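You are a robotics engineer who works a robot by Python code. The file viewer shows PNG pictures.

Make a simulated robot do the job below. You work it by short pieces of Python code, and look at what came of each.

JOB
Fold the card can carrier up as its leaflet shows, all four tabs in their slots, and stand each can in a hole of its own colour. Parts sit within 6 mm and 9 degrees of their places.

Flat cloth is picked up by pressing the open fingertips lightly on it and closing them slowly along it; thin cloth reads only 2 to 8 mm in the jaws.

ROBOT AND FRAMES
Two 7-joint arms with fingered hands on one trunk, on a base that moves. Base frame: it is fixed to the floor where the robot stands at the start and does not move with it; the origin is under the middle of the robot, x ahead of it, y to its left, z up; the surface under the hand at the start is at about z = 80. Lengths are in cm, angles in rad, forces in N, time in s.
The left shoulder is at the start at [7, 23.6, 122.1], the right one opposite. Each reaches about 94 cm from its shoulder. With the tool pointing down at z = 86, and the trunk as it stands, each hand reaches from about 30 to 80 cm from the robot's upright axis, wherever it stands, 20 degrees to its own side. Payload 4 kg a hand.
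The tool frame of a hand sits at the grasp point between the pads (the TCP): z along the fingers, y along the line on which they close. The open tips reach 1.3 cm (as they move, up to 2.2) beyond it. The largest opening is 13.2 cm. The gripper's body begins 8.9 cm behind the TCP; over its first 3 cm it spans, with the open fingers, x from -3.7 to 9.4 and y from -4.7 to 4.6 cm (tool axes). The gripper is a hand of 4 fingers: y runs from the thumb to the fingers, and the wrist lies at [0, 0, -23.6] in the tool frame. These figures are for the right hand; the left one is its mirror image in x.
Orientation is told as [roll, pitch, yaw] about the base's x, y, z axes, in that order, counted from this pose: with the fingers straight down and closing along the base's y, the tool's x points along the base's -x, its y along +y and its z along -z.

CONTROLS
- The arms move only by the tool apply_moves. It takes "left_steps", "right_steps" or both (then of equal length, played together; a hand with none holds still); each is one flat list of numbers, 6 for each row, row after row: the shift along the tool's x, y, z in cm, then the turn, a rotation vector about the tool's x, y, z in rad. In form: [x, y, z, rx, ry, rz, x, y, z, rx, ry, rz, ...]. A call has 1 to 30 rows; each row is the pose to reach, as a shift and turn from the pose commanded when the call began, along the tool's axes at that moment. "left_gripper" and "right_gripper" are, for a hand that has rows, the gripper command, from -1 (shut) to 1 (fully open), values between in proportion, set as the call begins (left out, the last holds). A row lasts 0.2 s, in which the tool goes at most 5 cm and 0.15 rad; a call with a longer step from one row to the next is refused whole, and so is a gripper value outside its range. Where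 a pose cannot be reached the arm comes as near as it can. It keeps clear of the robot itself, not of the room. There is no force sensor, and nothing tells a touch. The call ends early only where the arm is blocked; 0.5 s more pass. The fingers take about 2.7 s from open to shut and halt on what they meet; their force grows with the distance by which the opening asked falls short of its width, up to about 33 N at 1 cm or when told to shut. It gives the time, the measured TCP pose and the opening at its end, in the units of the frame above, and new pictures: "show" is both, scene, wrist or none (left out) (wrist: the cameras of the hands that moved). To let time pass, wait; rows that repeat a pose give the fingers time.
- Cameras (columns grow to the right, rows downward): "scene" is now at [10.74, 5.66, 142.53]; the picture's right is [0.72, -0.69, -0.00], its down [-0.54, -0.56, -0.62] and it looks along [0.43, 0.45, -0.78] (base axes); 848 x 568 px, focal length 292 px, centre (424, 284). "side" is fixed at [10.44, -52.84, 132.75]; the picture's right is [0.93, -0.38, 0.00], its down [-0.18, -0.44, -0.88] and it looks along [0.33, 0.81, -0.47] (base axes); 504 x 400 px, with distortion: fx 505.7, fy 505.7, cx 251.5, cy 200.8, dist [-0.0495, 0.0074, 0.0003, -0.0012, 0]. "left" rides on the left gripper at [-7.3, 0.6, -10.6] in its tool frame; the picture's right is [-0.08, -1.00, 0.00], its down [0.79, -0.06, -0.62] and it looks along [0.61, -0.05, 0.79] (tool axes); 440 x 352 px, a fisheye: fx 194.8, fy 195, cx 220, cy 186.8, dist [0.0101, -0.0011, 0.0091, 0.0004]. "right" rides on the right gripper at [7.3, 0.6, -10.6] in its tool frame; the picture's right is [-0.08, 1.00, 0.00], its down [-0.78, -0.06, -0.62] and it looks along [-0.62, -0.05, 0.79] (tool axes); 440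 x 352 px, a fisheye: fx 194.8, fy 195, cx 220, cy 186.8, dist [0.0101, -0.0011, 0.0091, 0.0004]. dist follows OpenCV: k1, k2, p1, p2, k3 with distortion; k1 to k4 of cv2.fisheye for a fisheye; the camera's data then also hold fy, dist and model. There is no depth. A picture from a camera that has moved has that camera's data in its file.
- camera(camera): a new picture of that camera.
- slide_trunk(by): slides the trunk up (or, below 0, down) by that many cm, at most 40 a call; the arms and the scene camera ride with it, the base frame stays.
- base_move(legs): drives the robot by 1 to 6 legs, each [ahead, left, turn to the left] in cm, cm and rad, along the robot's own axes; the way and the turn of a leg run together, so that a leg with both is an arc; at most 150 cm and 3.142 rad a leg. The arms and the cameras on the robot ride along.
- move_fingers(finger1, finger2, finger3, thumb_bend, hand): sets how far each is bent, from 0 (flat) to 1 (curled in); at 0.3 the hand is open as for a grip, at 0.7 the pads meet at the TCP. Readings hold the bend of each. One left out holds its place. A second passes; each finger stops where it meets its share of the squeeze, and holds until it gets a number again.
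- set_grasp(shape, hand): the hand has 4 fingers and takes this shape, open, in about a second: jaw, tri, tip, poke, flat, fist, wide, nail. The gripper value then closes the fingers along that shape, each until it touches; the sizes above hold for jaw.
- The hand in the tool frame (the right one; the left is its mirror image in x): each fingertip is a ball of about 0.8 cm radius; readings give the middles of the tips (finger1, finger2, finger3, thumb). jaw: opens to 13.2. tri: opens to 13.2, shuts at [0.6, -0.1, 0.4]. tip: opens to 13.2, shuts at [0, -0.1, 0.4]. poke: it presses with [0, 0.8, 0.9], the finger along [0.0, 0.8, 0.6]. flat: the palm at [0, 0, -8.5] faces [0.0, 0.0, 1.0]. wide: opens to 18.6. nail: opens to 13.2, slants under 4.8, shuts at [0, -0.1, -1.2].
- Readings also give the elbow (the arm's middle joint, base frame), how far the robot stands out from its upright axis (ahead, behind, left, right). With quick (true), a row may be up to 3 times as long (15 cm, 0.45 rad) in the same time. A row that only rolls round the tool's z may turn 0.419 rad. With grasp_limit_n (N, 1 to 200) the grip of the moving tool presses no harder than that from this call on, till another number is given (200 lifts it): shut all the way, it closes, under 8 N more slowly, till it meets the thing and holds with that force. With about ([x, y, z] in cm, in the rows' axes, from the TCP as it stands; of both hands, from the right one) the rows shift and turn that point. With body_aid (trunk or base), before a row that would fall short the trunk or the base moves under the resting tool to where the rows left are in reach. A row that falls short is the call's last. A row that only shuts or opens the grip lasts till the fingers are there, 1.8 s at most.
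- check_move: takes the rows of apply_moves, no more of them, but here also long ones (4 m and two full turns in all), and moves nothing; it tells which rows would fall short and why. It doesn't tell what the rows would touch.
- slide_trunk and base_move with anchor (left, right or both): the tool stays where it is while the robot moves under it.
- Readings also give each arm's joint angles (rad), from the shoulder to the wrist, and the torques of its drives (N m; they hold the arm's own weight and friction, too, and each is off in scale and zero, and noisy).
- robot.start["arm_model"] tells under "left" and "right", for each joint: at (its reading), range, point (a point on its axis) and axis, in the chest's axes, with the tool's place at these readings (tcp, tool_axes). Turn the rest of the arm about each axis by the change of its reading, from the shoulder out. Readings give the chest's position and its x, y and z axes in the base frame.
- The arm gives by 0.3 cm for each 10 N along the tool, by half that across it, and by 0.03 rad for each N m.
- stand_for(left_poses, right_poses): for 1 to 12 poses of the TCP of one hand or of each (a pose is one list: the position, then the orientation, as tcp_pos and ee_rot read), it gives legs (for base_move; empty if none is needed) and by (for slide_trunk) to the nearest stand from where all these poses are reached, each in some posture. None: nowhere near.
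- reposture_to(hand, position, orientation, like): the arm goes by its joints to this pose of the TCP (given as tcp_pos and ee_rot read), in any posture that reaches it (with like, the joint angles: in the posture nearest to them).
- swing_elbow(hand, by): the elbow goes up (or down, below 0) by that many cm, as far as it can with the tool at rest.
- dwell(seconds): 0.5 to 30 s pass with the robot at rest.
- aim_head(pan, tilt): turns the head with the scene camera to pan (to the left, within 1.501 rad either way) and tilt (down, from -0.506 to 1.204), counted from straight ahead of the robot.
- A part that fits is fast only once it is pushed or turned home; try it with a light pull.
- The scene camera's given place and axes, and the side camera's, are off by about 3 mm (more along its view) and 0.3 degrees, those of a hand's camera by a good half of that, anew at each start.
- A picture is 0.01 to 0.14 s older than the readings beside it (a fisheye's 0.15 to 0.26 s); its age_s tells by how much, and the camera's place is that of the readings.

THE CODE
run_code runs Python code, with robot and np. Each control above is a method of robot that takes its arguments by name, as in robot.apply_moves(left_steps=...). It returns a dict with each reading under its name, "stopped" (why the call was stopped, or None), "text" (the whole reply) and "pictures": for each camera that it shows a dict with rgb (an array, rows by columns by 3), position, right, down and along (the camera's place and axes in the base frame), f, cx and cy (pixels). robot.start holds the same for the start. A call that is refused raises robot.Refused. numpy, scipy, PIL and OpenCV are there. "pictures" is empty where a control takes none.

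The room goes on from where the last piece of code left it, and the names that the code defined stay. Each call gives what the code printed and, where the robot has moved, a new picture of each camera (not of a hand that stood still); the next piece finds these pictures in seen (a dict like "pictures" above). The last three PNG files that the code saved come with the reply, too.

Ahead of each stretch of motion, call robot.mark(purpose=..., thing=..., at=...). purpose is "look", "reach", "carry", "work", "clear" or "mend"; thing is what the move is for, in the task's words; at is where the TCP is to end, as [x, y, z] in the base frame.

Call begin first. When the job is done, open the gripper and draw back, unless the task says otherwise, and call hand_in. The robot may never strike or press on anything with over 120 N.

Request:
begin()

```text
The code runs in /workdir/runs/start0.
time_s: 0.0
left_tcp_pos: [41.29, 52.97, 112.75]
left_ee_rot: [-0.003, 0.003, -0.001]
left_grip_width: 13.18
left_shape: jaw
left_bend: [0.3, 0.3, 0.3, 0.3]
left_fingertips: [[-2.27, 7.38, 0.49], [-0.03, 7.37, 0.49], [2.28, 7.39, 0.5], [-0.02, -7.69, 0.44]]
left_joint angles: [2.548, -0.031, 1.976, 1.808, 0.935, 0.859, -1.861]
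left_joint torques: [11.88, -5.47, -3.34, -5.84, -0.1, -0.02, 0.0]
left_elbow: [27.57, 25.13, 150.25]
right_tcp_pos: [48.13, 5.82, 104.89]
right_ee_rot: [-0.001, 0.002, -0.001]
right_grip_width: 13.2
right_shape: jaw
right_bend: [0.3, 0.3, 0.3, 0.3]
right_fingertips: [[2.3, 7.38, 0.48], [-0.04, 7.4, 0.5], [-2.28, 7.46, 0.49], [-0.01, -7.53, 0.38]]
right_joint angles: [2.079, 0.03, -1.768, 1.567, -1.393, 0.506, 1.532]
right_joint torques: [18.0, 3.72, 8.15, -3.74, 0.03, -0.05, 0.01]
right_elbow: [37.26, -21.36, 138.55]
trunk travel left (down, up): [-70.0, 24.0]
robot x, y, heading: [0.13, 0.19, -0.005]
stands out: [52.6, 28.8, 61.4, 29.7]
chest position: [0.33, 0.23, 122.07]
chest axes: [[1.0, 0.0, -0.0034], [0.0, 1.0, -0.0014], [0.0034, 0.0014, 1.0]]
head pan, tilt: [0.803, 0.895]
at 0 s; pictures: scene, right, left, side
```

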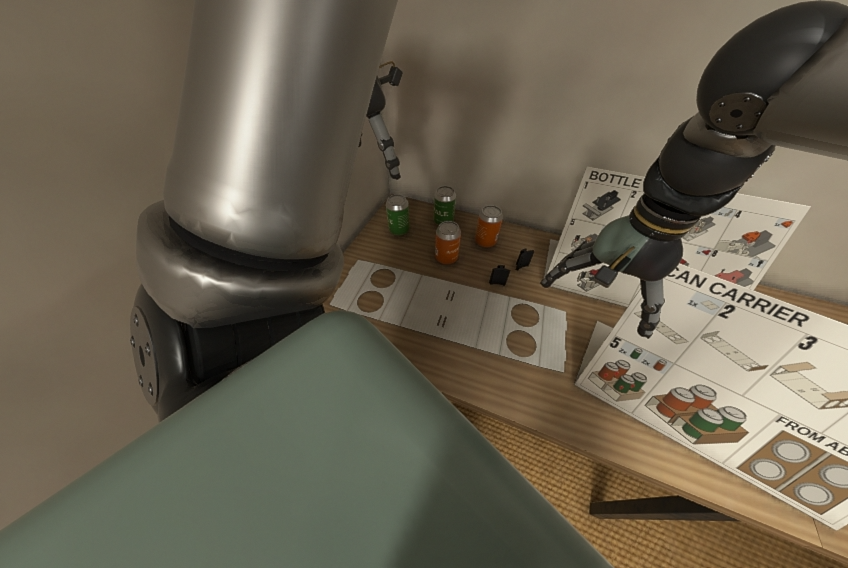

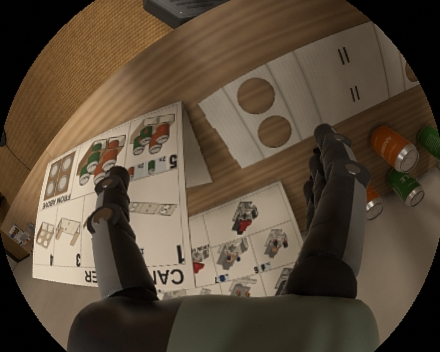

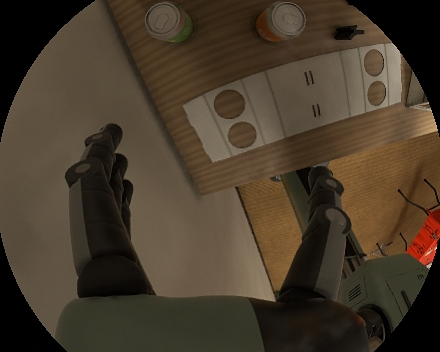

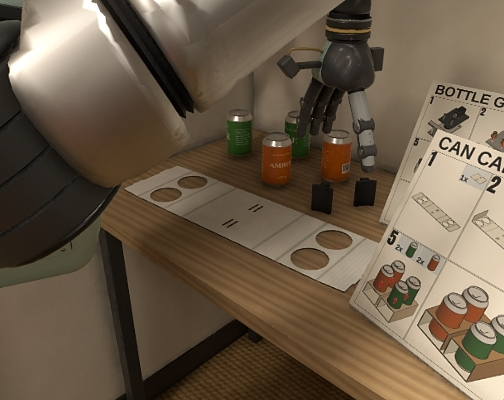

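```python
import numpy as np, cv2
from PIL import Image
S=robot.start
print(S.keys())
for k,v in S['pictures'].items():
    print(k,{a:b for a,b in v.items() if a!='rgb'})
print(S['arm_model'])
def up(img,name,box=None,s=3):
    im=Image.fromarray(np.asarray(img).astype(np.uint8))
    if box: im=im.crop(box)
    im=im.resize((int(im.width*s),int(im.height*s)),Image.LANCZOS); im.save(name)
P=S['pictures']
up(P['scene']['rgb'],'a.png',(560,250,848,540),4)
up(P['scene']['rgb'],'b.png',(320,170,620,390),4)
up(np.rot90(P['right']['rgb'],2),'c.png',None,3)
```

```text
dict_keys(['stopped', 'text', 'time_s', 'left_tcp_pos', 'left_ee_rot', 'left_grip_width', 'left_shape', 'left_bend', 'left_fingertips', 'left_joint angles', 'left_joint torques', 'left_elbow', 'right_tcp_pos', 'right_ee_rot', 'right_grip_width', 'right_shape', 'right_bend', 'right_fingertips', 'right_joint angles', 'right_joint torques', 'right_elbow', 'trunk travel left (down, up)', 'robot x, y, heading', 'stands out', 'chest position', 'chest axes', 'head pan, tilt', 'pictures', 'arm_model'])
scene {'position': array([ 10.74,   5.66, 142.53]), 'right': array([ 0.7199, -0.6941, -0.0014]), 'down': array([-0.5438, -0.5627, -0.6226]), 'along': array([ 0.4314,  0.449 , -0.7825]), 'f': 291.5, 'cx': 424.0, 'cy': 284.0, 'age_s': 0.08}
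right {'position': array([ 40.79,   6.5 , 115.65]), 'right': array([ 0.0772,  0.997 , -0.0014]), 'down': array([ 0.7855, -0.06  ,  0.6159]), 'along': array([ 0.614 , -0.0487, -0.7878]), 'f': 194.8, 'cx': 220.0, 'cy': 186.8, 'fy': 195.0, 'dist': array([ 0.0101, -0.0011,  0.0091,  0.0004]), 'model': 'fisheye', 'age_s': 0.208}
left {'position': array([ 48.52,  53.65, 123.35]), 'right': array([ 0.0767, -0.997 ,  0.0024]), 'down': array([-0.7846, -0.0589,  0.6171]), 'along': array([-0.6152, -0.0492, -0.7869]), 'f': 194.8, 'cx': 220.0, 'cy': 186.8, 'fy': 195.0, 'dist': array([ 0.0101, -0.0011,  0.0091,  0.0004]), 'model': 'fisheye', 'age_s': 0.223}
side {'position': array([ 10.44, -52.84, 132.75]), 'right': array([ 0.9255, -0.3787,  0.    ]), 'down': array([-0.1796, -0.4389, -0.8804]), 'along': array([ 0.3334,  0.8148, -0.4742]), 'f': 505.7, 'cx': 251.5, 'cy': 200.8, 'fy': 505.7, 'dist': array([-0.0495,  0.0074,  0.0003, -0.0012,  0.    ]), 'model': 'radial', 'age_s': 0.072}
{'left': {'at': [2.54801, -0.03054, 1.97641, 1.80886, 0.93567, 0.85905, -1.86122], 'range': [[-1.15192, 2.96706], [-0.40143, 2.56563], [-2.56563, 2.56563], [0.03491, 2.51327], [-1.46608, 1.46608], [-2.00713, 2.00713], [-3.00197, 3.00197]], 'point': [[6.59, 16.05, 0.07], [6.59, 23.38, 0.08], [12.38, 23.04, 8.74], [26.99, 25.16, 28.32], [34.61, 50.96, 19.91], [40.34, 52.67, 14.82], [40.37, 52.68, 9.32]], 'axis': [[0.0, -1.0, -0.0014], [-0.8308, -0.0008, 0.5565], [-0.5563, 0.0318, -0.8304], [-0.7567, 0.3936, 0.522], [-0.6216, -0.1857, -0.761], [-0.2859, 0.9583, -0.0004], [-0.0056, -0.0013, 1.0]], 'slides': [False, False, False, False, False, False, False], 'tcp': [40.47, 52.7, -8.81], 'tool_axes': [[-1.0, 0.0005, -0.0056], [0.0005, 1.0, 0.0013], [0.0056, 0.0013, -1.0]]}, 'right': {'at': [2.07834, 0.03037, -1.76749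, 1.56713, -1.39295, 0.50562, 1.53205], 'range': [[-1.15192, 2.96706], [-0.40143, 2.56563], [-2.56563, 2.56563], [0.03491, 2.51327], [-1.46608, 1.46608], [-2.00713, 2.00713], [-3.00197, 3.00197]], 'point': [[6.59, -16.4, 0.03], [6.59, -23.73, 0.02], [15.67, -24.05, 5.11], [37.25, -21.73, 16.51], [43.48, 5.63, 13.77], [47.32, 5.49, 6.92], [47.35, 5.5, 1.42]], 'axis': [[0.0, -1.0, -0.0014], [0.4891, 0.0013, -0.8723], [0.8719, -0.031, 0.4888], [-0.4745, 0.1942, 0.8586], [0.8714, -0.0346, 0.4894], [0.0388, 0.9992, 0.0016], [0.0057, 0.0014, -1.0]], 'slides': [False, False, False, False, False, False, False], 'tcp': [47.46, 5.53, -16.71], 'tool_axes': [[-1.0, 0.0001, -0.0057], [0.0001, 1.0, 0.0014], [0.0057, 0.0014, -1.0]]}}
at 0 s; pictures: a.png, b.png, c.png
```

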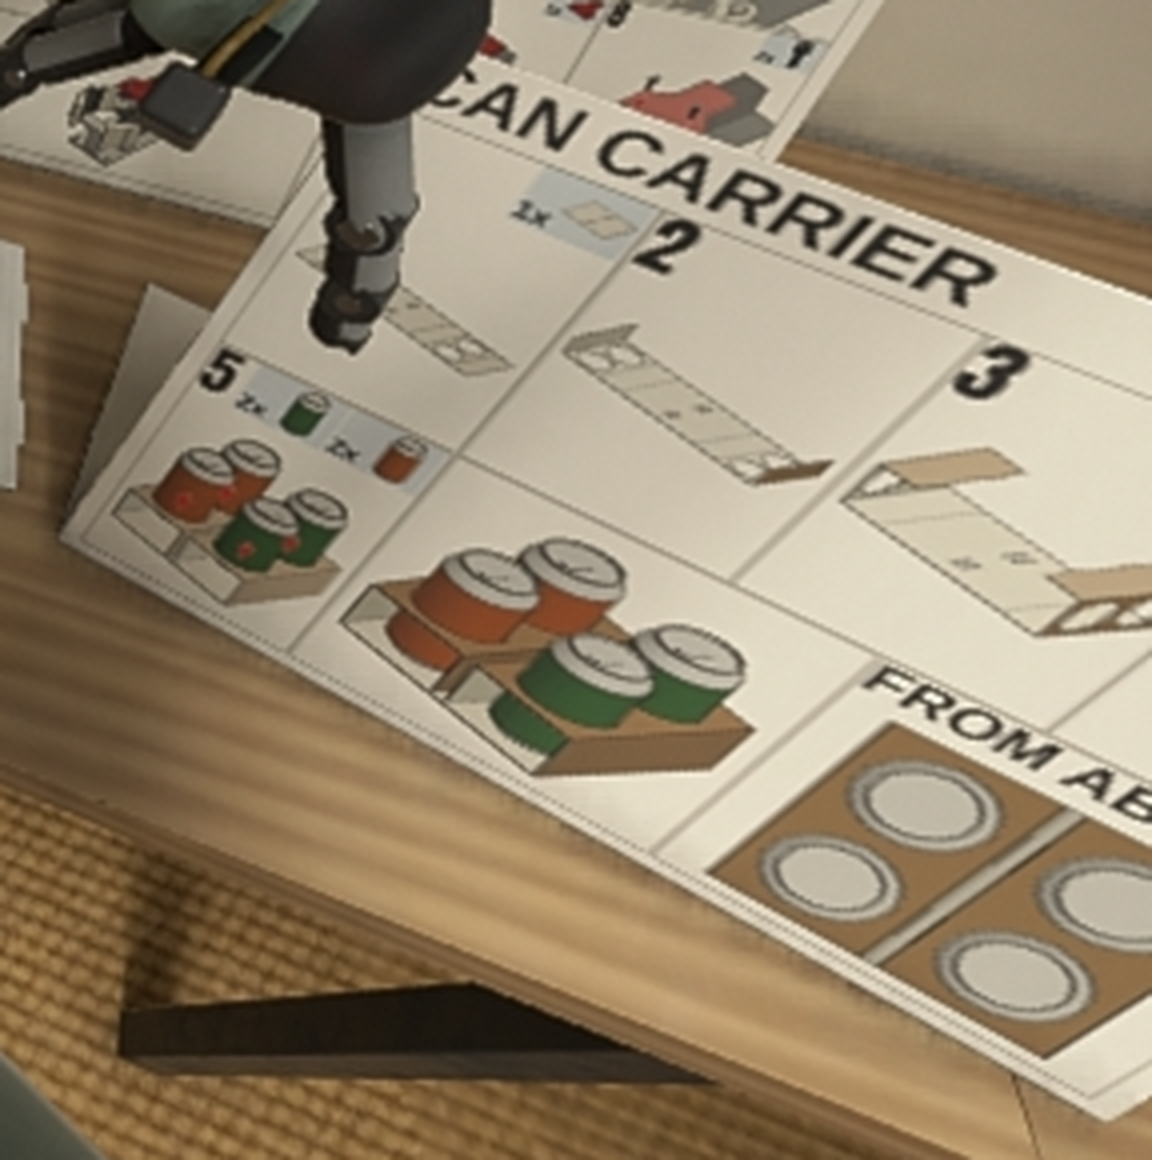

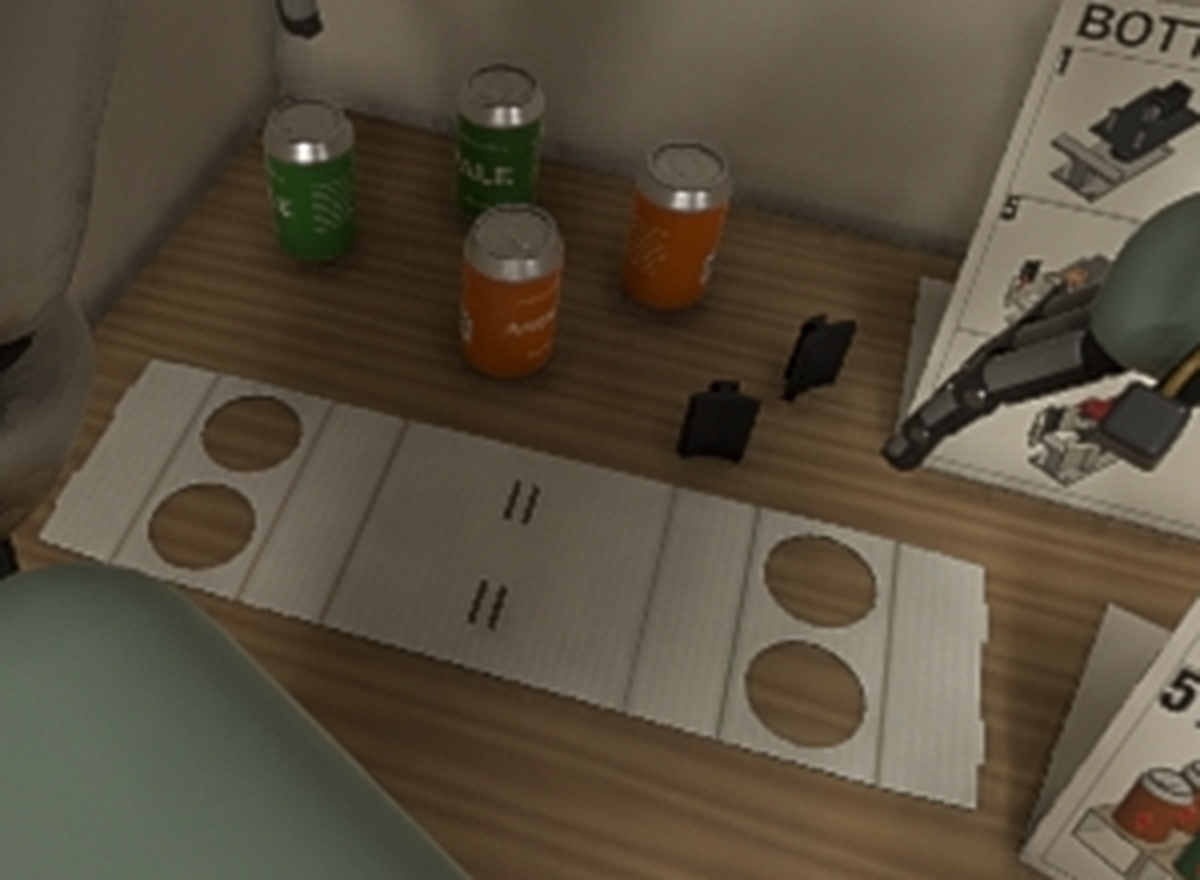

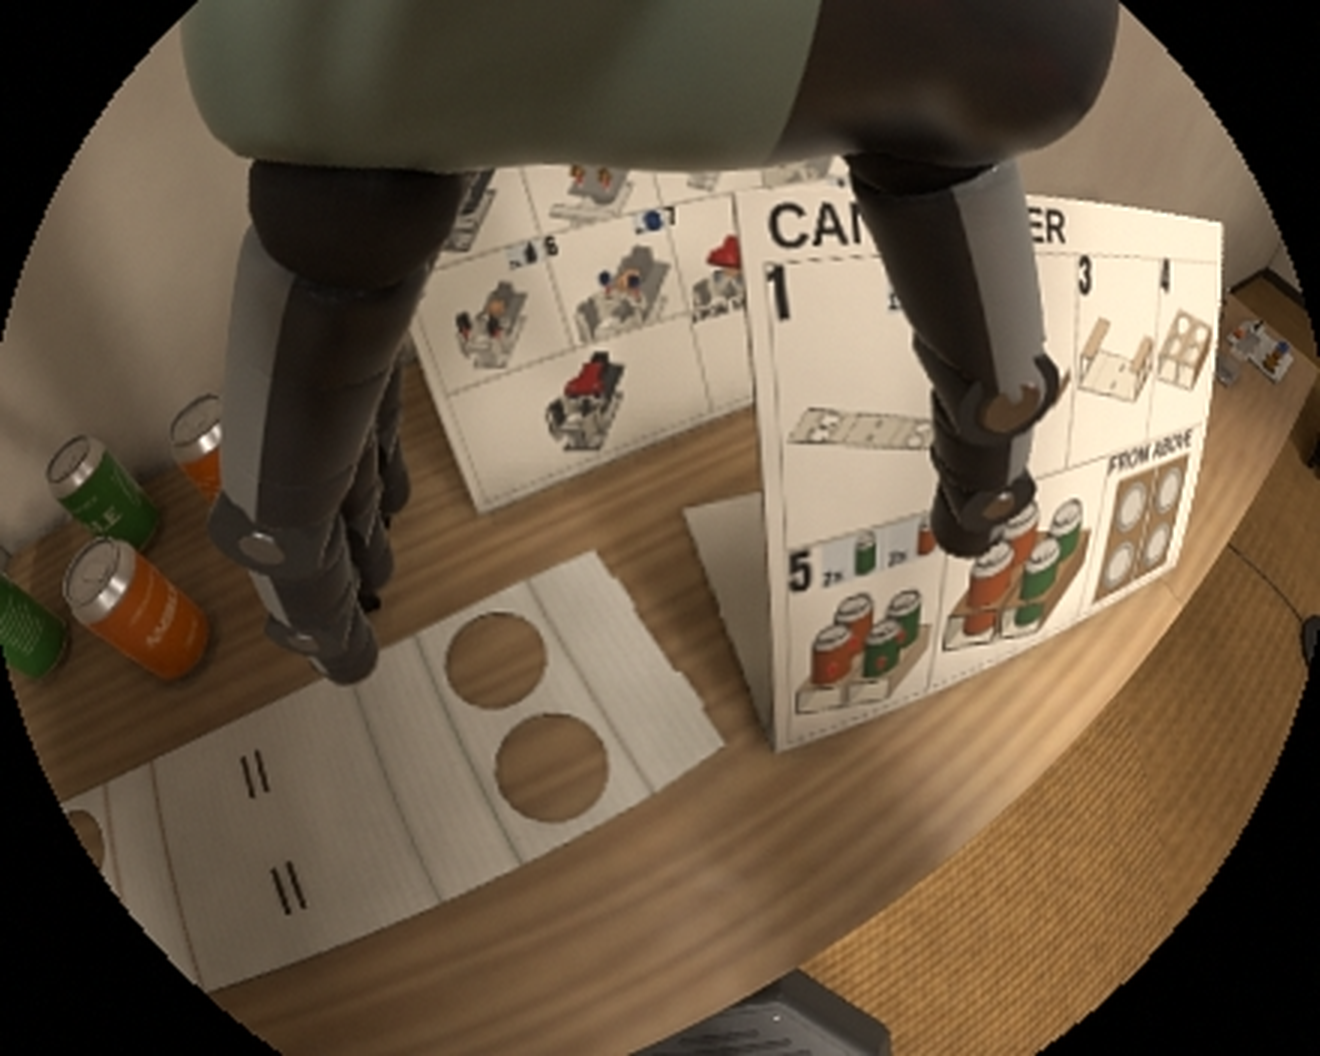

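```python
def proj(c,Pw):
    Pw=np.asarray(Pw,float); d=Pw-np.asarray(c['position'])
    x=d@np.asarray(c['right']); y=d@np.asarray(c['down']); z=d@np.asarray(c['along'])
    m=c.get('model'); fy=c.get('fy',c['f'])
    if m=='fisheye':
        r=np.hypot(x,y); th=np.arctan2(r,z); k=c['dist']
        td=th*(1+k[0]*th**2+k[1]*th**4+k[2]*th**6+k[3]*th**8)
        s=td/np.maximum(r,1e-9); u=x*s; v=y*s
    else:
        z=np.where(z>1e-3,z,1e-3)
        u=x/z; v=y/z
        if m=='radial':
            k1,k2,p1,p2,k3=c['dist']; r2=u*u+v*v; g=1+k1*r2+k2*r2**2+k3*r2**3
            u,v=u*g+2*p1*u*v+p2*(r2+2*u*u), v*g+p1*(r2+2*v*v)+2*p2*u*v
    return np.stack([c['cx']+c['f']*u,c['cy']+fy*v],-1)
def ray(c,px):
    fy=c.get('fy',c['f']); u=(px[0]-c['cx'])/c['f']; v=(px[1]-c['cy'])/fy; m=c.get('model')
    if m=='fisheye':
        td=np.hypot(u,v); k=c['dist']; th=td
        for _ in range(30): th=td/(1+k[0]*th**2+k[1]*th**4+k[2]*th**6+k[3]*th**8)
        d=np.array([u/max(td,1e-9)*np.sin(th),v/max(td,1e-9)*np.sin(th),np.cos(th)])
    else:
        if m=='radial':
            k1,k2,p1,p2,k3=c['dist']; a,b=u,v
            for _ in range(30):
                r2=a*a+b*b; g=1+k1*r2+k2*r2**2+k3*r2**3
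                a,b=(u-2*p1*a*b-p2*(r2+2*a*a))/g,(v-p1*(r2+2*b*b)-2*p2*a*b)/g
            u,v=a,b
        d=np.array([u,v,1.])
    w=d[0]*np.asarray(c['right'])+d[1]*np.asarray(c['down'])+d[2]*np.asarray(c['along'])
    return w/np.linalg.norm(w)
def hit(c,px,z):
    r=ray(c,px); p=np.asarray(c['position'],float); return p+r*(z-p[2])/r[2]
def tri(obs):
    A=np.zeros((3,3)); b=np.zeros(3)
    for c,px in obs:
        r=ray(c,px); M=np.eye(3)-np.outer(r,r); A+=M; b+=M@np.asarray(c['position'])
    X=np.linalg.solve(A,b)
    return X,[np.round(proj(c,X)-px,1) for c,px in obs]
def plane(c,O,U,V,ur,vr,s=10,grid=5,name=None):
    us=np.arange(ur[0],ur[1],1/s); vs=np.arange(vr[1],vr[0],-1/s)
    G=np.asarray(O,float)+us[None,:,None]*np.asarray(U,float)+vs[:,None,None]*np.asarray(V,float)
    px=proj(c,G).astype(np.float32)
    im=cv2.remap(np.asarray(c['rgb']).astype(np.uint8),px[...,0],px[...,1],cv2.INTER_CUBIC)
    im=np.ascontiguousarray(im)
    if grid:
        ov=im.copy()
        for u in np.arange(np.ceil(ur[0]/grid)*grid,ur[1],grid):
            X=int(round((u-ur[0])*s)); cv2.line(ov,(X,0),(X,im.shape[0]),(0,255,255),1); cv2.putText(im,'%g'%u,(X+2,12),0,0.4,(255,255,0),1);cv2.putText(ov,'%g'%u,(X+2,12),0,0.4,(255,255,0),1)
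        for v in np.arange(np.ceil(vr[0]/grid)*grid,vr[1],grid):
            Y=int(round((vr[1]-v)*s)); cv2.line(ov,(0,Y),(im.shape[1],Y),(0,255,255),1); cv2.putText(im,'%g'%v,(2,Y-2),0,0.4,(255,255,0),1);cv2.putText(ov,'%g'%v,(2,Y-2),0,0.4,(255,255,0),1)
        im=cv2.addWeighted(im,0.75,ov,0.25,0)
    if name: Image.fromarray(im).save(name)
    return im
# top view: u=-y, v=x
plane(P['scene'],[0,0,80],[0,-1,0],[1,0,0],(-90,40),(5,105),10,10,'a.png')
plane(P['side'],[0,0,80],[0,-1,0],[1,0,0],(-90,40),(5,105),10,10,'b.png')
plane(P['left'],[0,0,80],[0,-1,0],[1,0,0],(-90,40),(5,105),10,10,'c.png')
```

```text
at 0 s; pictures: a.png, b.png, c.png
```

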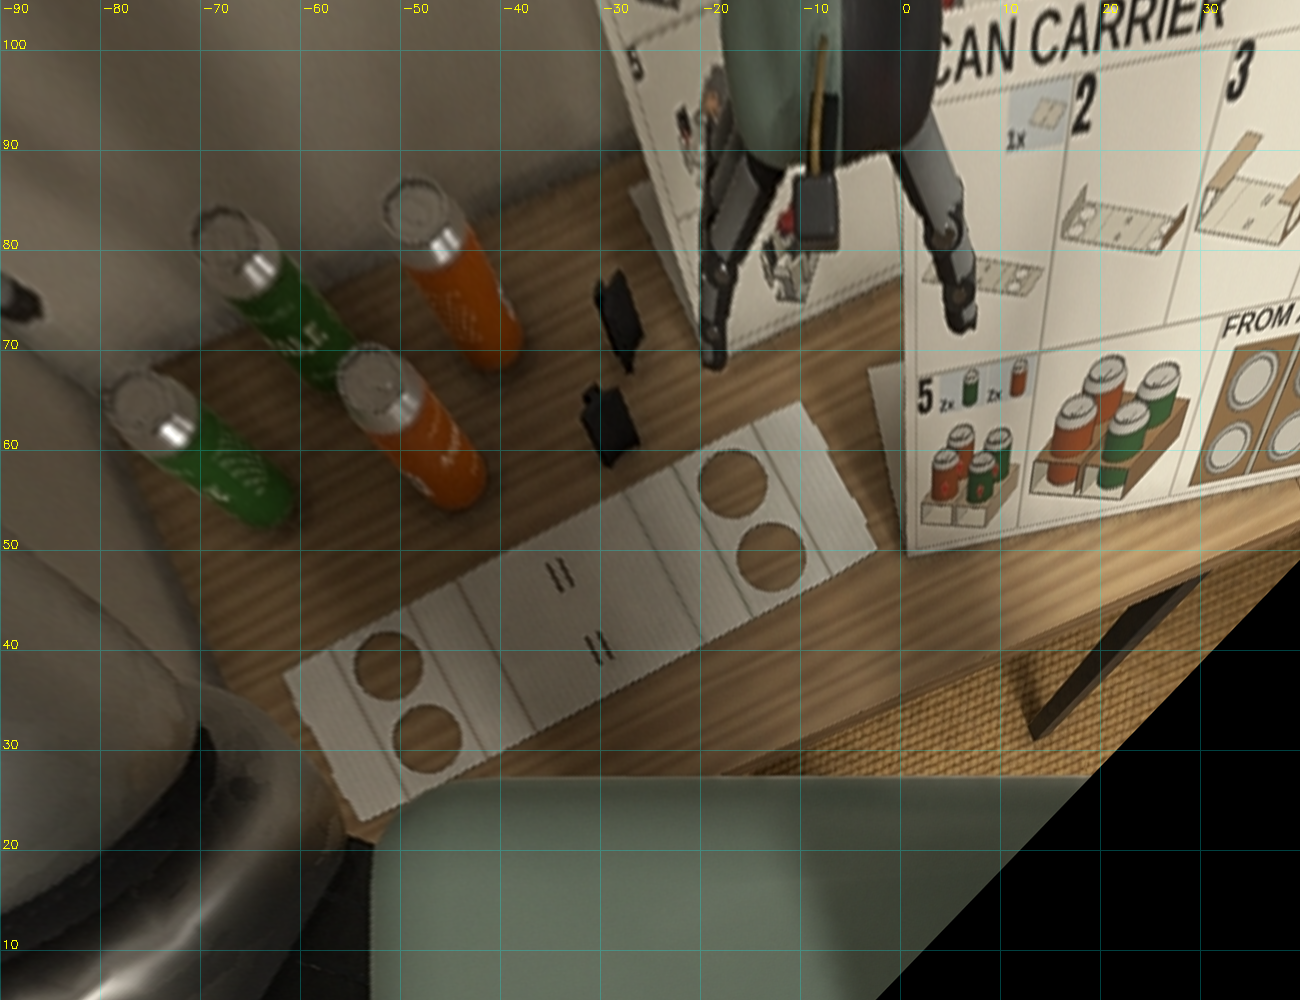

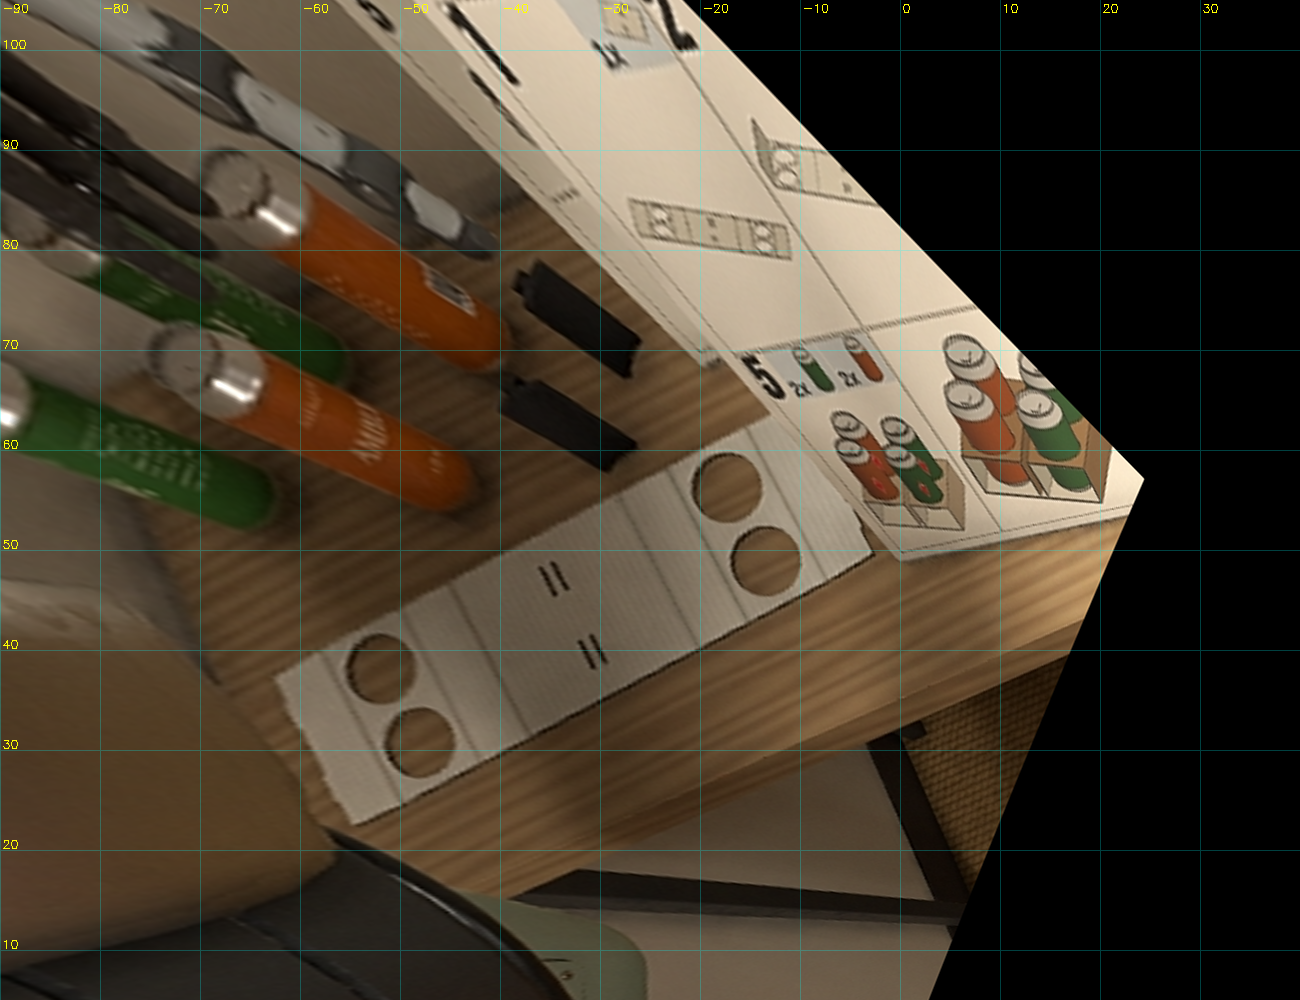

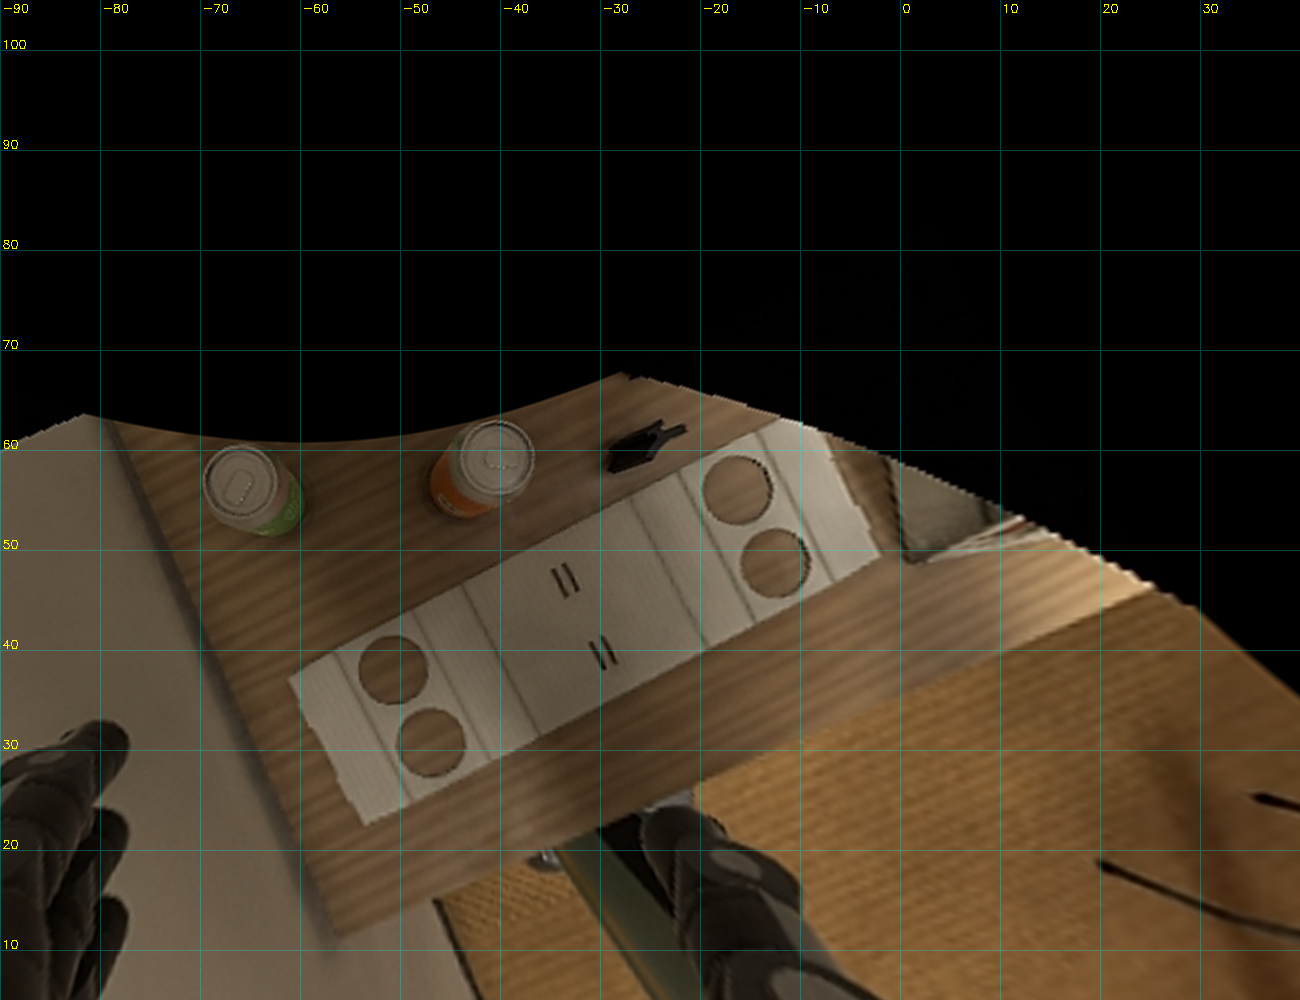

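```python
robot.mark(purpose="look",thing="the can carrier's leaflet",at=[48.1,5.8,104.9])
r=robot.aim_head(pan=-0.25,tilt=0.85)
print(r['text'])
L1=r['pictures']['scene']
print({a:b for a,b in L1.items() if a!='rgb'})
up(L1['rgb'],'a.png',(290,160,640,400),4)
```

```text
time_s: 1.7
left_tcp_pos: [41.27, 52.95, 112.73]
left_ee_rot: [-0.005, 0.003, -0.001]
left_grip_width: 13.18
left_shape: jaw
left_bend: [0.3, 0.3, 0.3, 0.3]
left_fingertips: [[-2.27, 7.38, 0.49], [-0.03, 7.37, 0.49], [2.28, 7.39, 0.5], [-0.02, -7.69, 0.44]]
left_joint angles: [2.548, -0.03, 1.977, 1.808, 0.935, 0.86, -1.861]
left_joint torques: [12.09, -5.44, -3.63, -5.75, -0.09, -0.03, 0.0]
left_elbow: [27.57, 25.13, 150.25]
right_tcp_pos: [48.11, 5.79, 104.91]
right_ee_rot: [-0.001, 0.002, -0.001]
right_grip_width: 13.2
right_shape: jaw
right_bend: [0.3, 0.3, 0.3, 0.3]
right_fingertips: [[2.3, 7.38, 0.48], [-0.04, 7.4, 0.5], [-2.28, 7.46, 0.49], [-0.01, -7.53, 0.38]]
right_joint angles: [2.079, 0.03, -1.768, 1.566, -1.395, 0.508, 1.531]
right_joint torques: [18.01, 4.15, 7.92, -3.44, 0.0, -0.01, 0.04]
right_elbow: [37.26, -21.36, 138.55]
trunk travel left (down, up): [-70.0, 24.0]
robot x, y, heading: [0.13, 0.19, -0.005]
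stands out: [52.6, 28.8, 61.3, 29.7]
chest position: [0.34, 0.22, 122.07]
chest axes: [[1.0, 0.0, -0.0034], [0.0, 1.0, -0.0014], [0.0034, 0.0014, 1.0]]
head pan, tilt: [-0.25, 0.85]
{'position': array([ 13.06,  -1.73, 142.88]), 'right': array([-0.2471, -0.969 ,  0.0022]), 'down': array([-0.7307,  0.1848, -0.6572]), 'along': array([ 0.6364, -0.164 , -0.7537]), 'f': 291.5, 'cx': 424.0, 'cy': 284.0, 'age_s': 0.079}
at 2 s; pictures: scene, side, a.png
```

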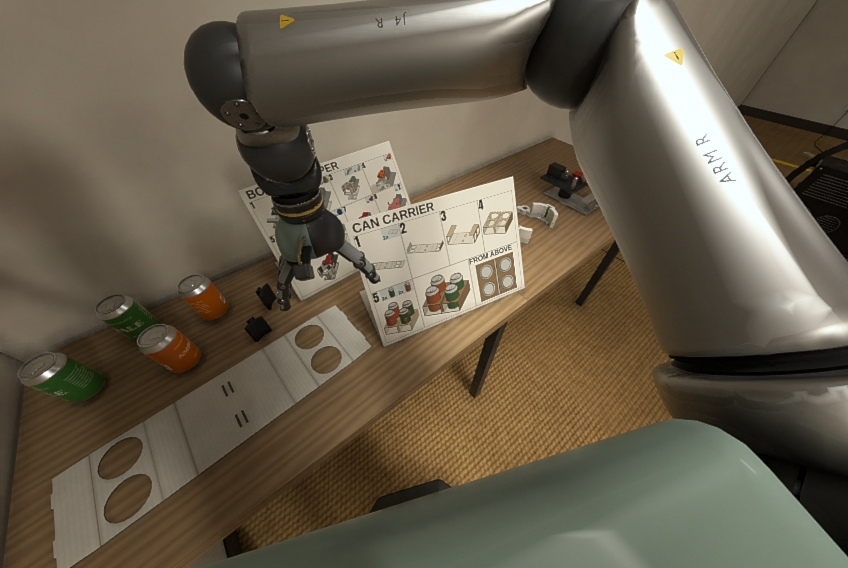

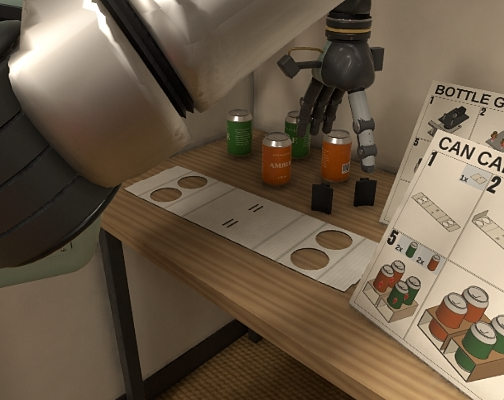

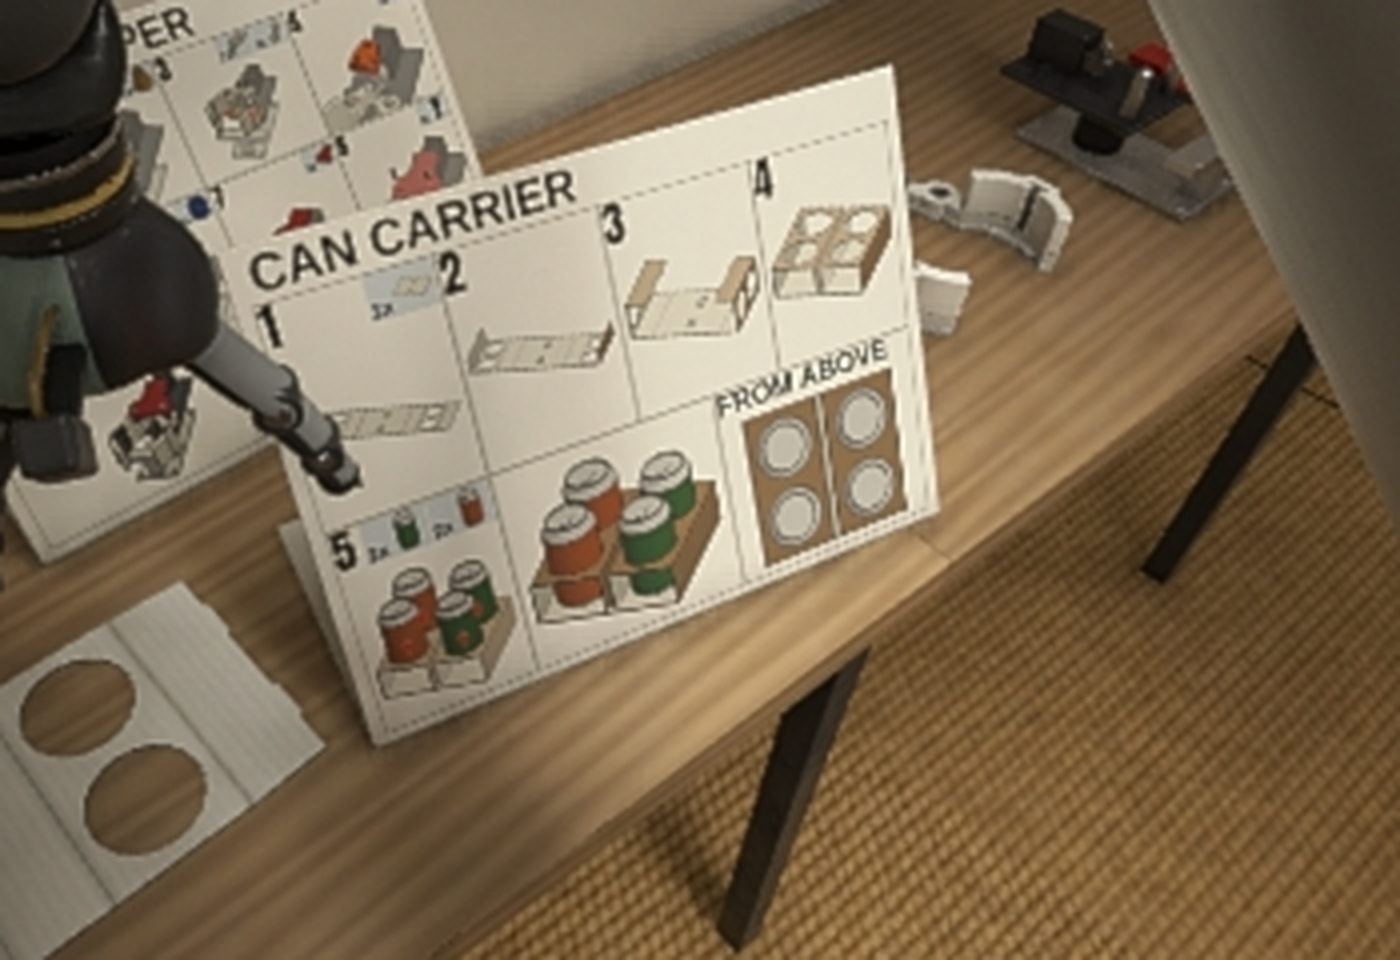

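```python
th=0.486
A=np.array([np.sin(th),-np.cos(th),0]); B=np.array([np.cos(th),np.sin(th),0]); Z=np.array([0,0,1.])
O=np.array([43.7,32,80.])
ims=[plane(c,O,A,B,(-33,33),(-10,10),22,5) for c in (P['scene'],L1,P['side'])]
Image.fromarray(np.vstack(ims)).save('a.png')
ims=[plane(c,O,A,B,(-33,33),(-10,10),22,5) for c in (P['left'],P['right'])]
Image.fromarray(np.vstack(ims)).save('b.png')
up(P['side']['rgb'],'c.png',(110,150,390,310),5)
```

```text
at 2 s; pictures: a.png, b.png, c.png
```

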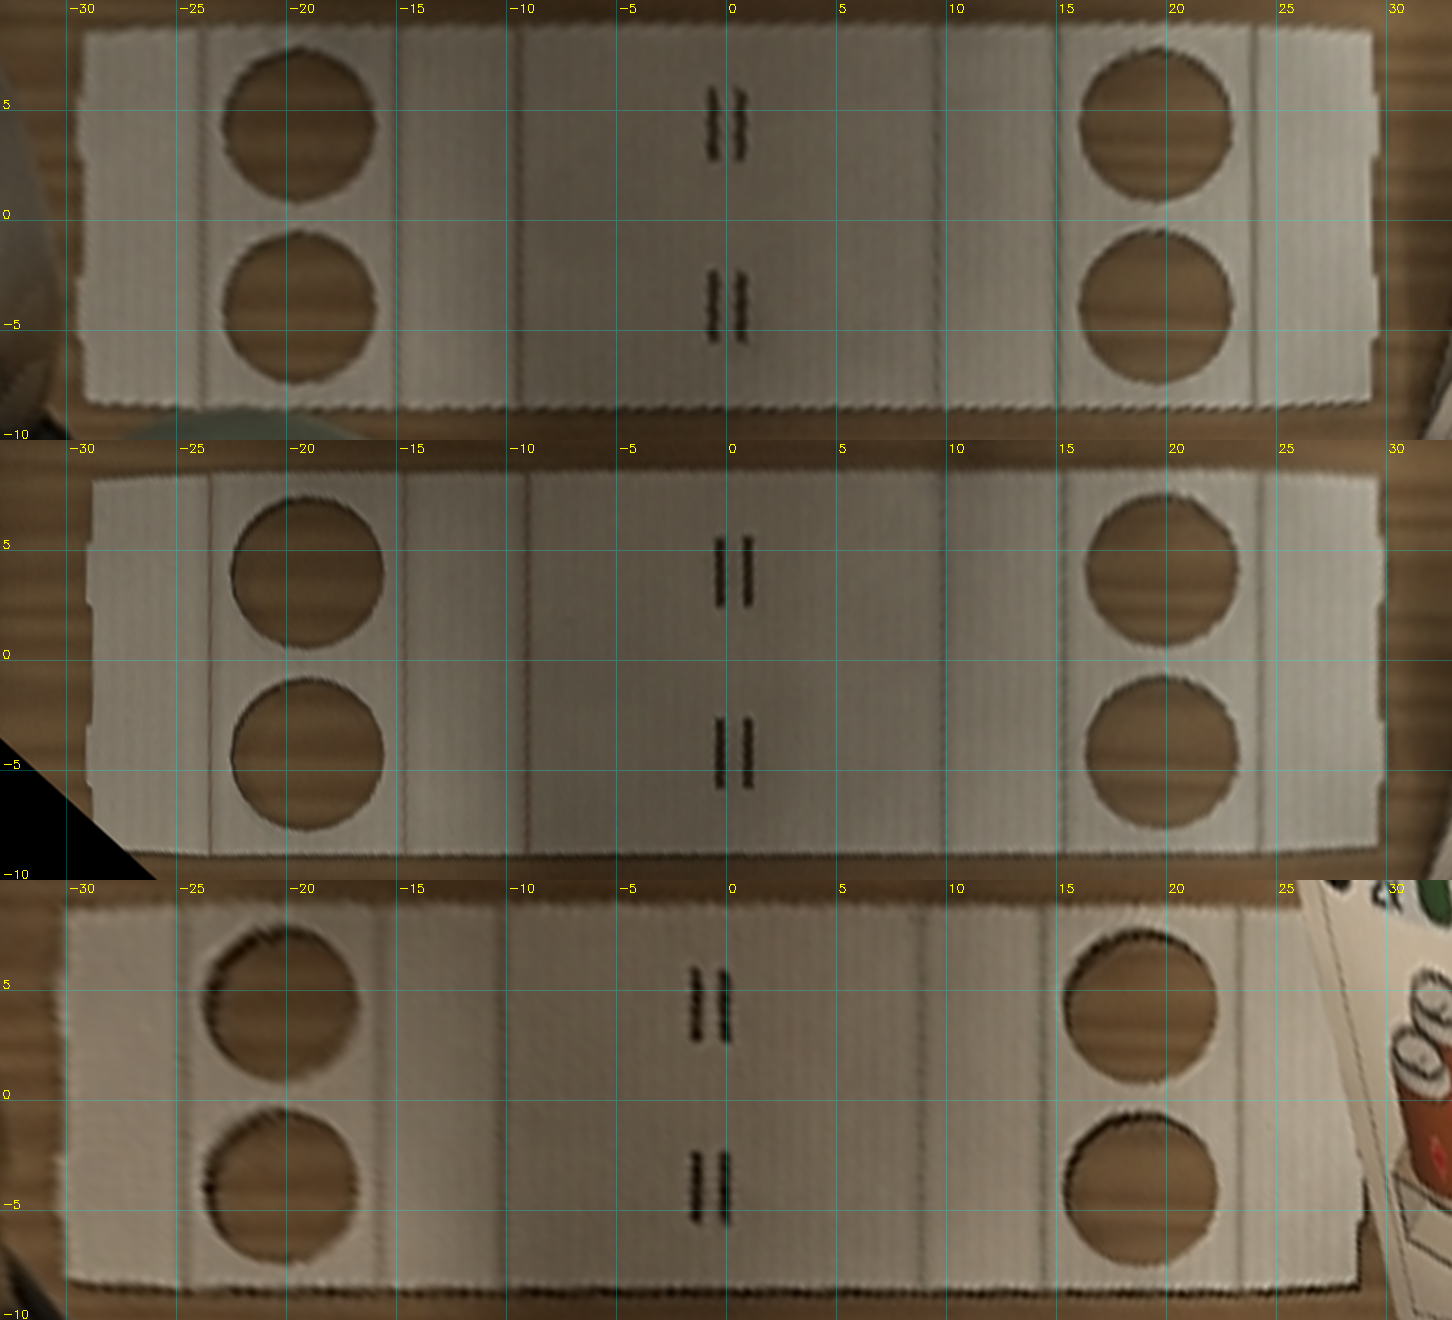

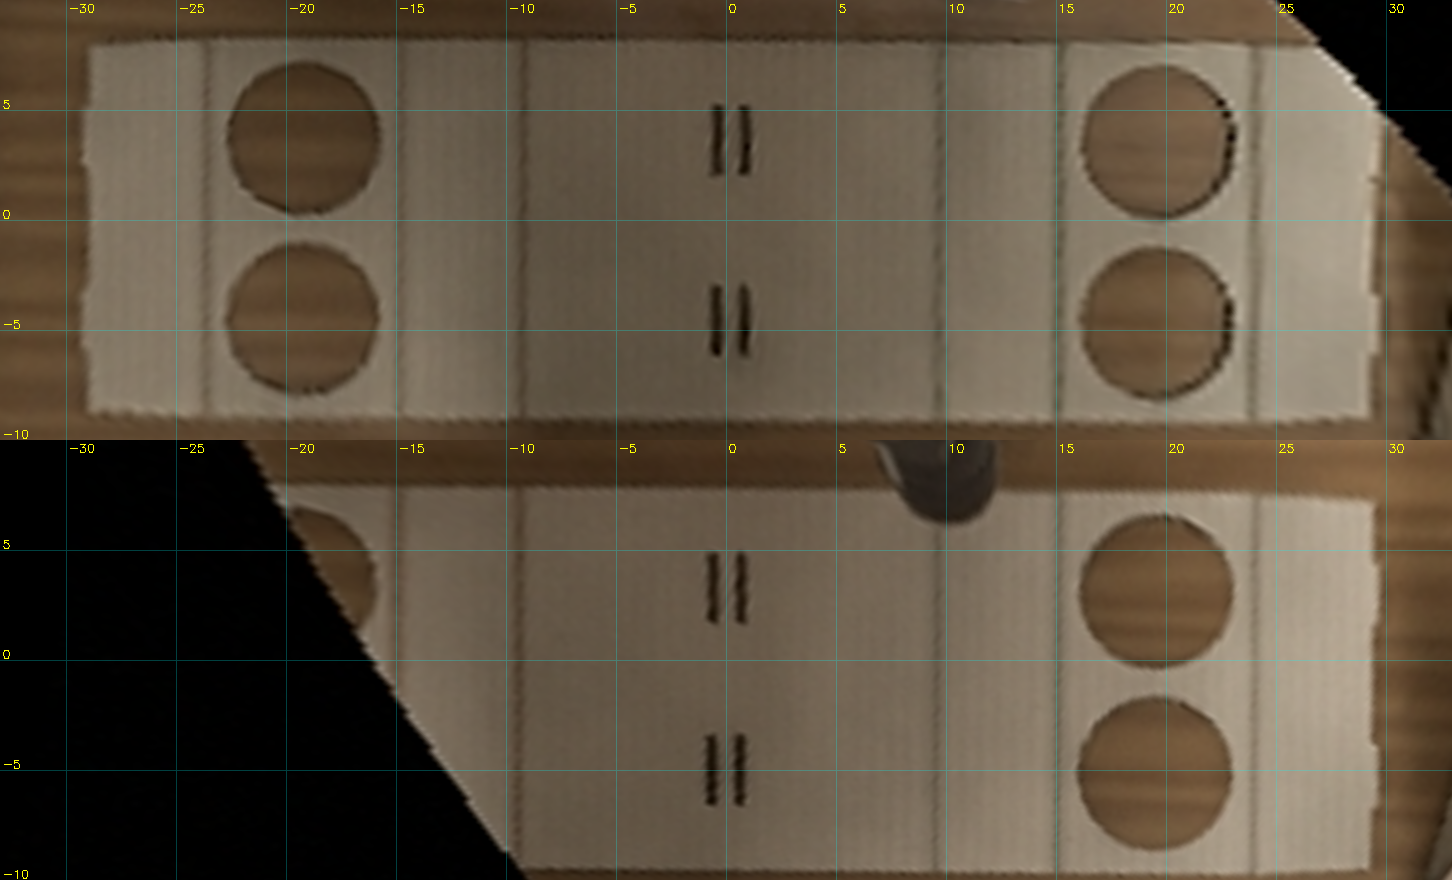

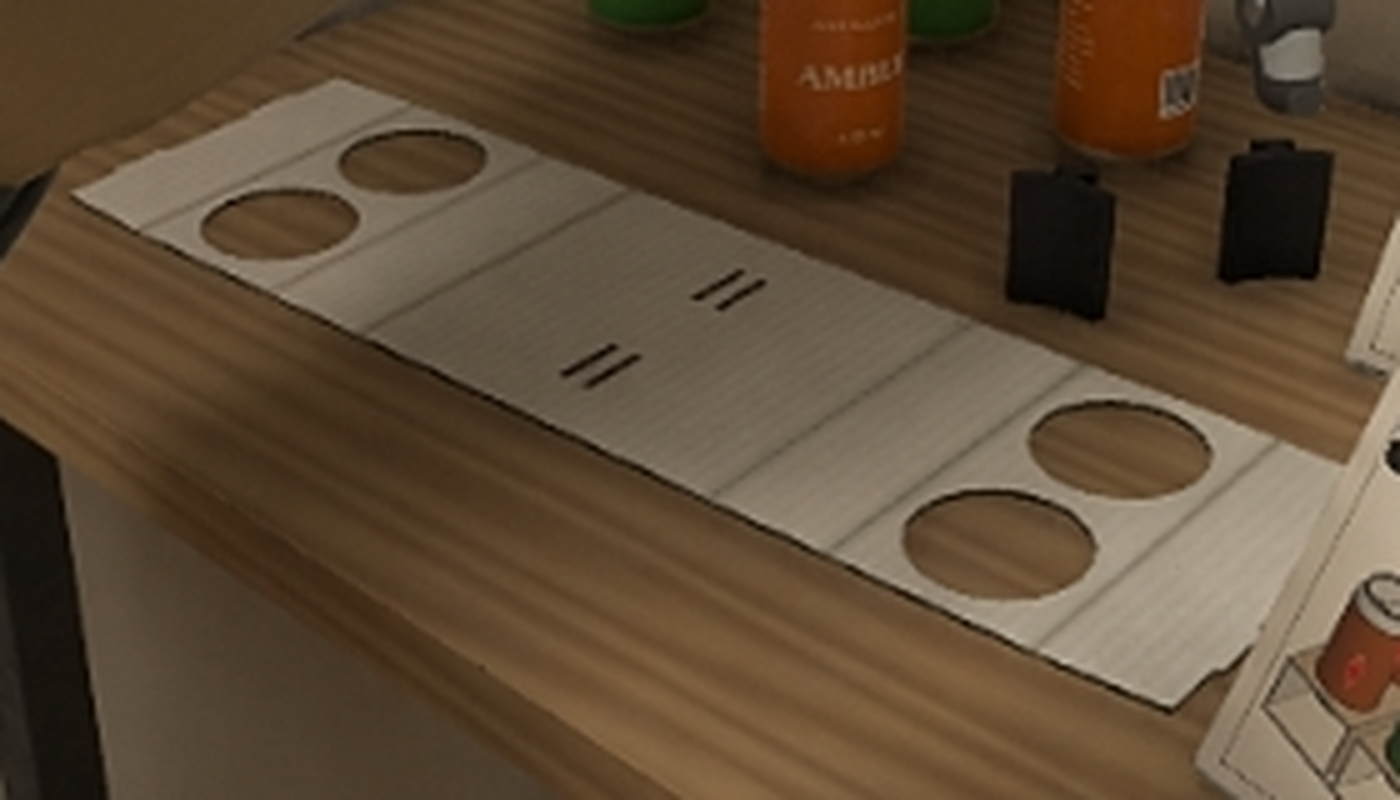

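```python
def cf(X): 
    d=np.asarray(X)-O; return np.round([d@A,d@B,d[2]],2)
def W(a,b,z): return O+a*A+b*B+z*Z
def best_px(c,X): return proj(c,X)
# slots triangulation from the rectified picture positions
for nm,pts in dict(
 slot_far=[(P['scene'],0.0,4.35),(L1,0.35,4.05),(P['side'],-0.72,4.3),(P['left'],0.2,3.65),(P['right'],0.0,3.25)],
 slot_near=[(P['scene'],0.03,-3.95),(L1,0.35,-4.2),(P['side'],-0.72,-4.0),(P['left'],0.18,-4.55),(P['right'],-0.02,-5.0)],
 holeL_near=[(P['scene'],-19.45,-3.97),(L1,-19.05,-4.25),(P['side'],-20.25,-3.95),(P['left'],-19.25,-4.45)],
 holeR_near=[(P['scene'],19.5,-3.95),(L1,19.8,-4.2),(P['side'],18.8,-4.05),(P['left'],19.6,-4.7),(P['right'],19.45,-5.15)]).items():
    X,e=tri([(c,proj(c,W(a,b,0))) for c,a,b in pts]); print(nm,cf(X),e)
# leaflet corners
X,e=tri([(L1,(384.5,346)),(P['scene'],(575.5,385)),(P['side'],(349.5,304))]);print('leaf BL',cf(X),e)
print('leaf BR',cf(hit(L1,(525,288),80)))
X,e=tri([(L1,(346.5,222.5)),(P['side'],(438,129)),(P['right'],(439-737/3,351-192/3))]);print('leaf TL',cf(X),e)
X,e=tri([(L1,(512.8,176)),(P['right'],(439-1222/3,351-222/3))]);print('leaf TR',cf(X),e)
print('leaf foot back',cf(hit(P['scene'],(597,321.5),80)))
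print('leaf2 BL',cf(hit(L1,(302,301),80)))
for nm,o in dict(G1=[(P['scene'],(397.3,201.3)),(P['side'],(239.5,112)),(L1,(43,366))],
   G2=[(P['scene'],(445,192.3)),(L1,(114,305))],
   O1=[(P['scene'],(448.3,229)),(P['side'],(276,136)),(L1,(154,336))],
   O2=[(P['scene'],(491.5,211.5)),(P['side'],(338,133)),(L1,(192,284))]).items():
    X,e=tri(o); print(nm,cf(X),e)
plane(P['scene'],O,A,B,(-50,60),(-30,50),12,5,'a.png')
plane(P['left'],O,A,B,(-50,60),(-30,50),12,5,'b.png')
plane(L1,O,A,B,(-50,90),(-30,50),10,5,'c.png')
print(cf([0,0,80]))
```

```text
slot_far [0.13 3.59 0.48] [array([-0.1,  1.3]), array([-1.4,  1.4]), array([1. , 0.6]), array([0.7, 0.6]), array([1.2, 2.2])]
slot_near [ 0.14 -4.6   0.47] [array([-0.2,  1.3]), array([-1.4,  1.6]), array([1.1, 0.6]), array([0.7, 0.8]), array([1.3, 2.4])]
holeL_near [-19.21  -4.38   0.4 ] [array([-0.1,  0.6]), array([-2.8,  1.2]), array([1.5, 0.5]), array([0.2, 0.4])]
holeR_near [19.43 -4.71  0.54] [array([-0.1,  1.6]), array([-0.9,  1.4]), array([1. , 0.4]), array([0.8, 0.7]), array([1.8, 2.6])]
leaf BL [ 31.56 -11.06   0.8 ] [array([-0.7,  0.7]), array([0.1, 1.2]), array([ 1.7, -0.9])]
leaf BR [ 72.64 -22.55   0.  ]
leaf TL [35.7   2.51 26.89] [array([-0.5,  1.7]), array([0.7, 0.7]), array([-0.6,  2.9])]
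leaf TR [74.87 -9.18 27.15] [array([0.6, 1.8]), array([0.4, 1.9])]
leaf foot back [36.84  7.86  0.  ]
leaf2 BL [23.64 15.38  0.  ]
G1 [-20.84  22.31  12.37] [array([0.9, 0.9]), array([-0.1,  0.3]), array([-3.5, -0.1])]
G2 [-11.56  39.37   6.25] [array([-0.2,  0.9]), array([-0.9, -1. ])]
O1 [-4.21 15.81 12.12] [array([0.6, 0.5]), array([ 0.5, -0.1]), array([-1.7,  0.6])]
O2 [ 5.24 26.44 11.96] [array([0.7, 1.1]), array([-0. ,  0.3]), array([-2.1, -0.6])]
[  7.88 -53.59   0.  ]
at 2 s; pictures: a.png, b.png, c.png
```

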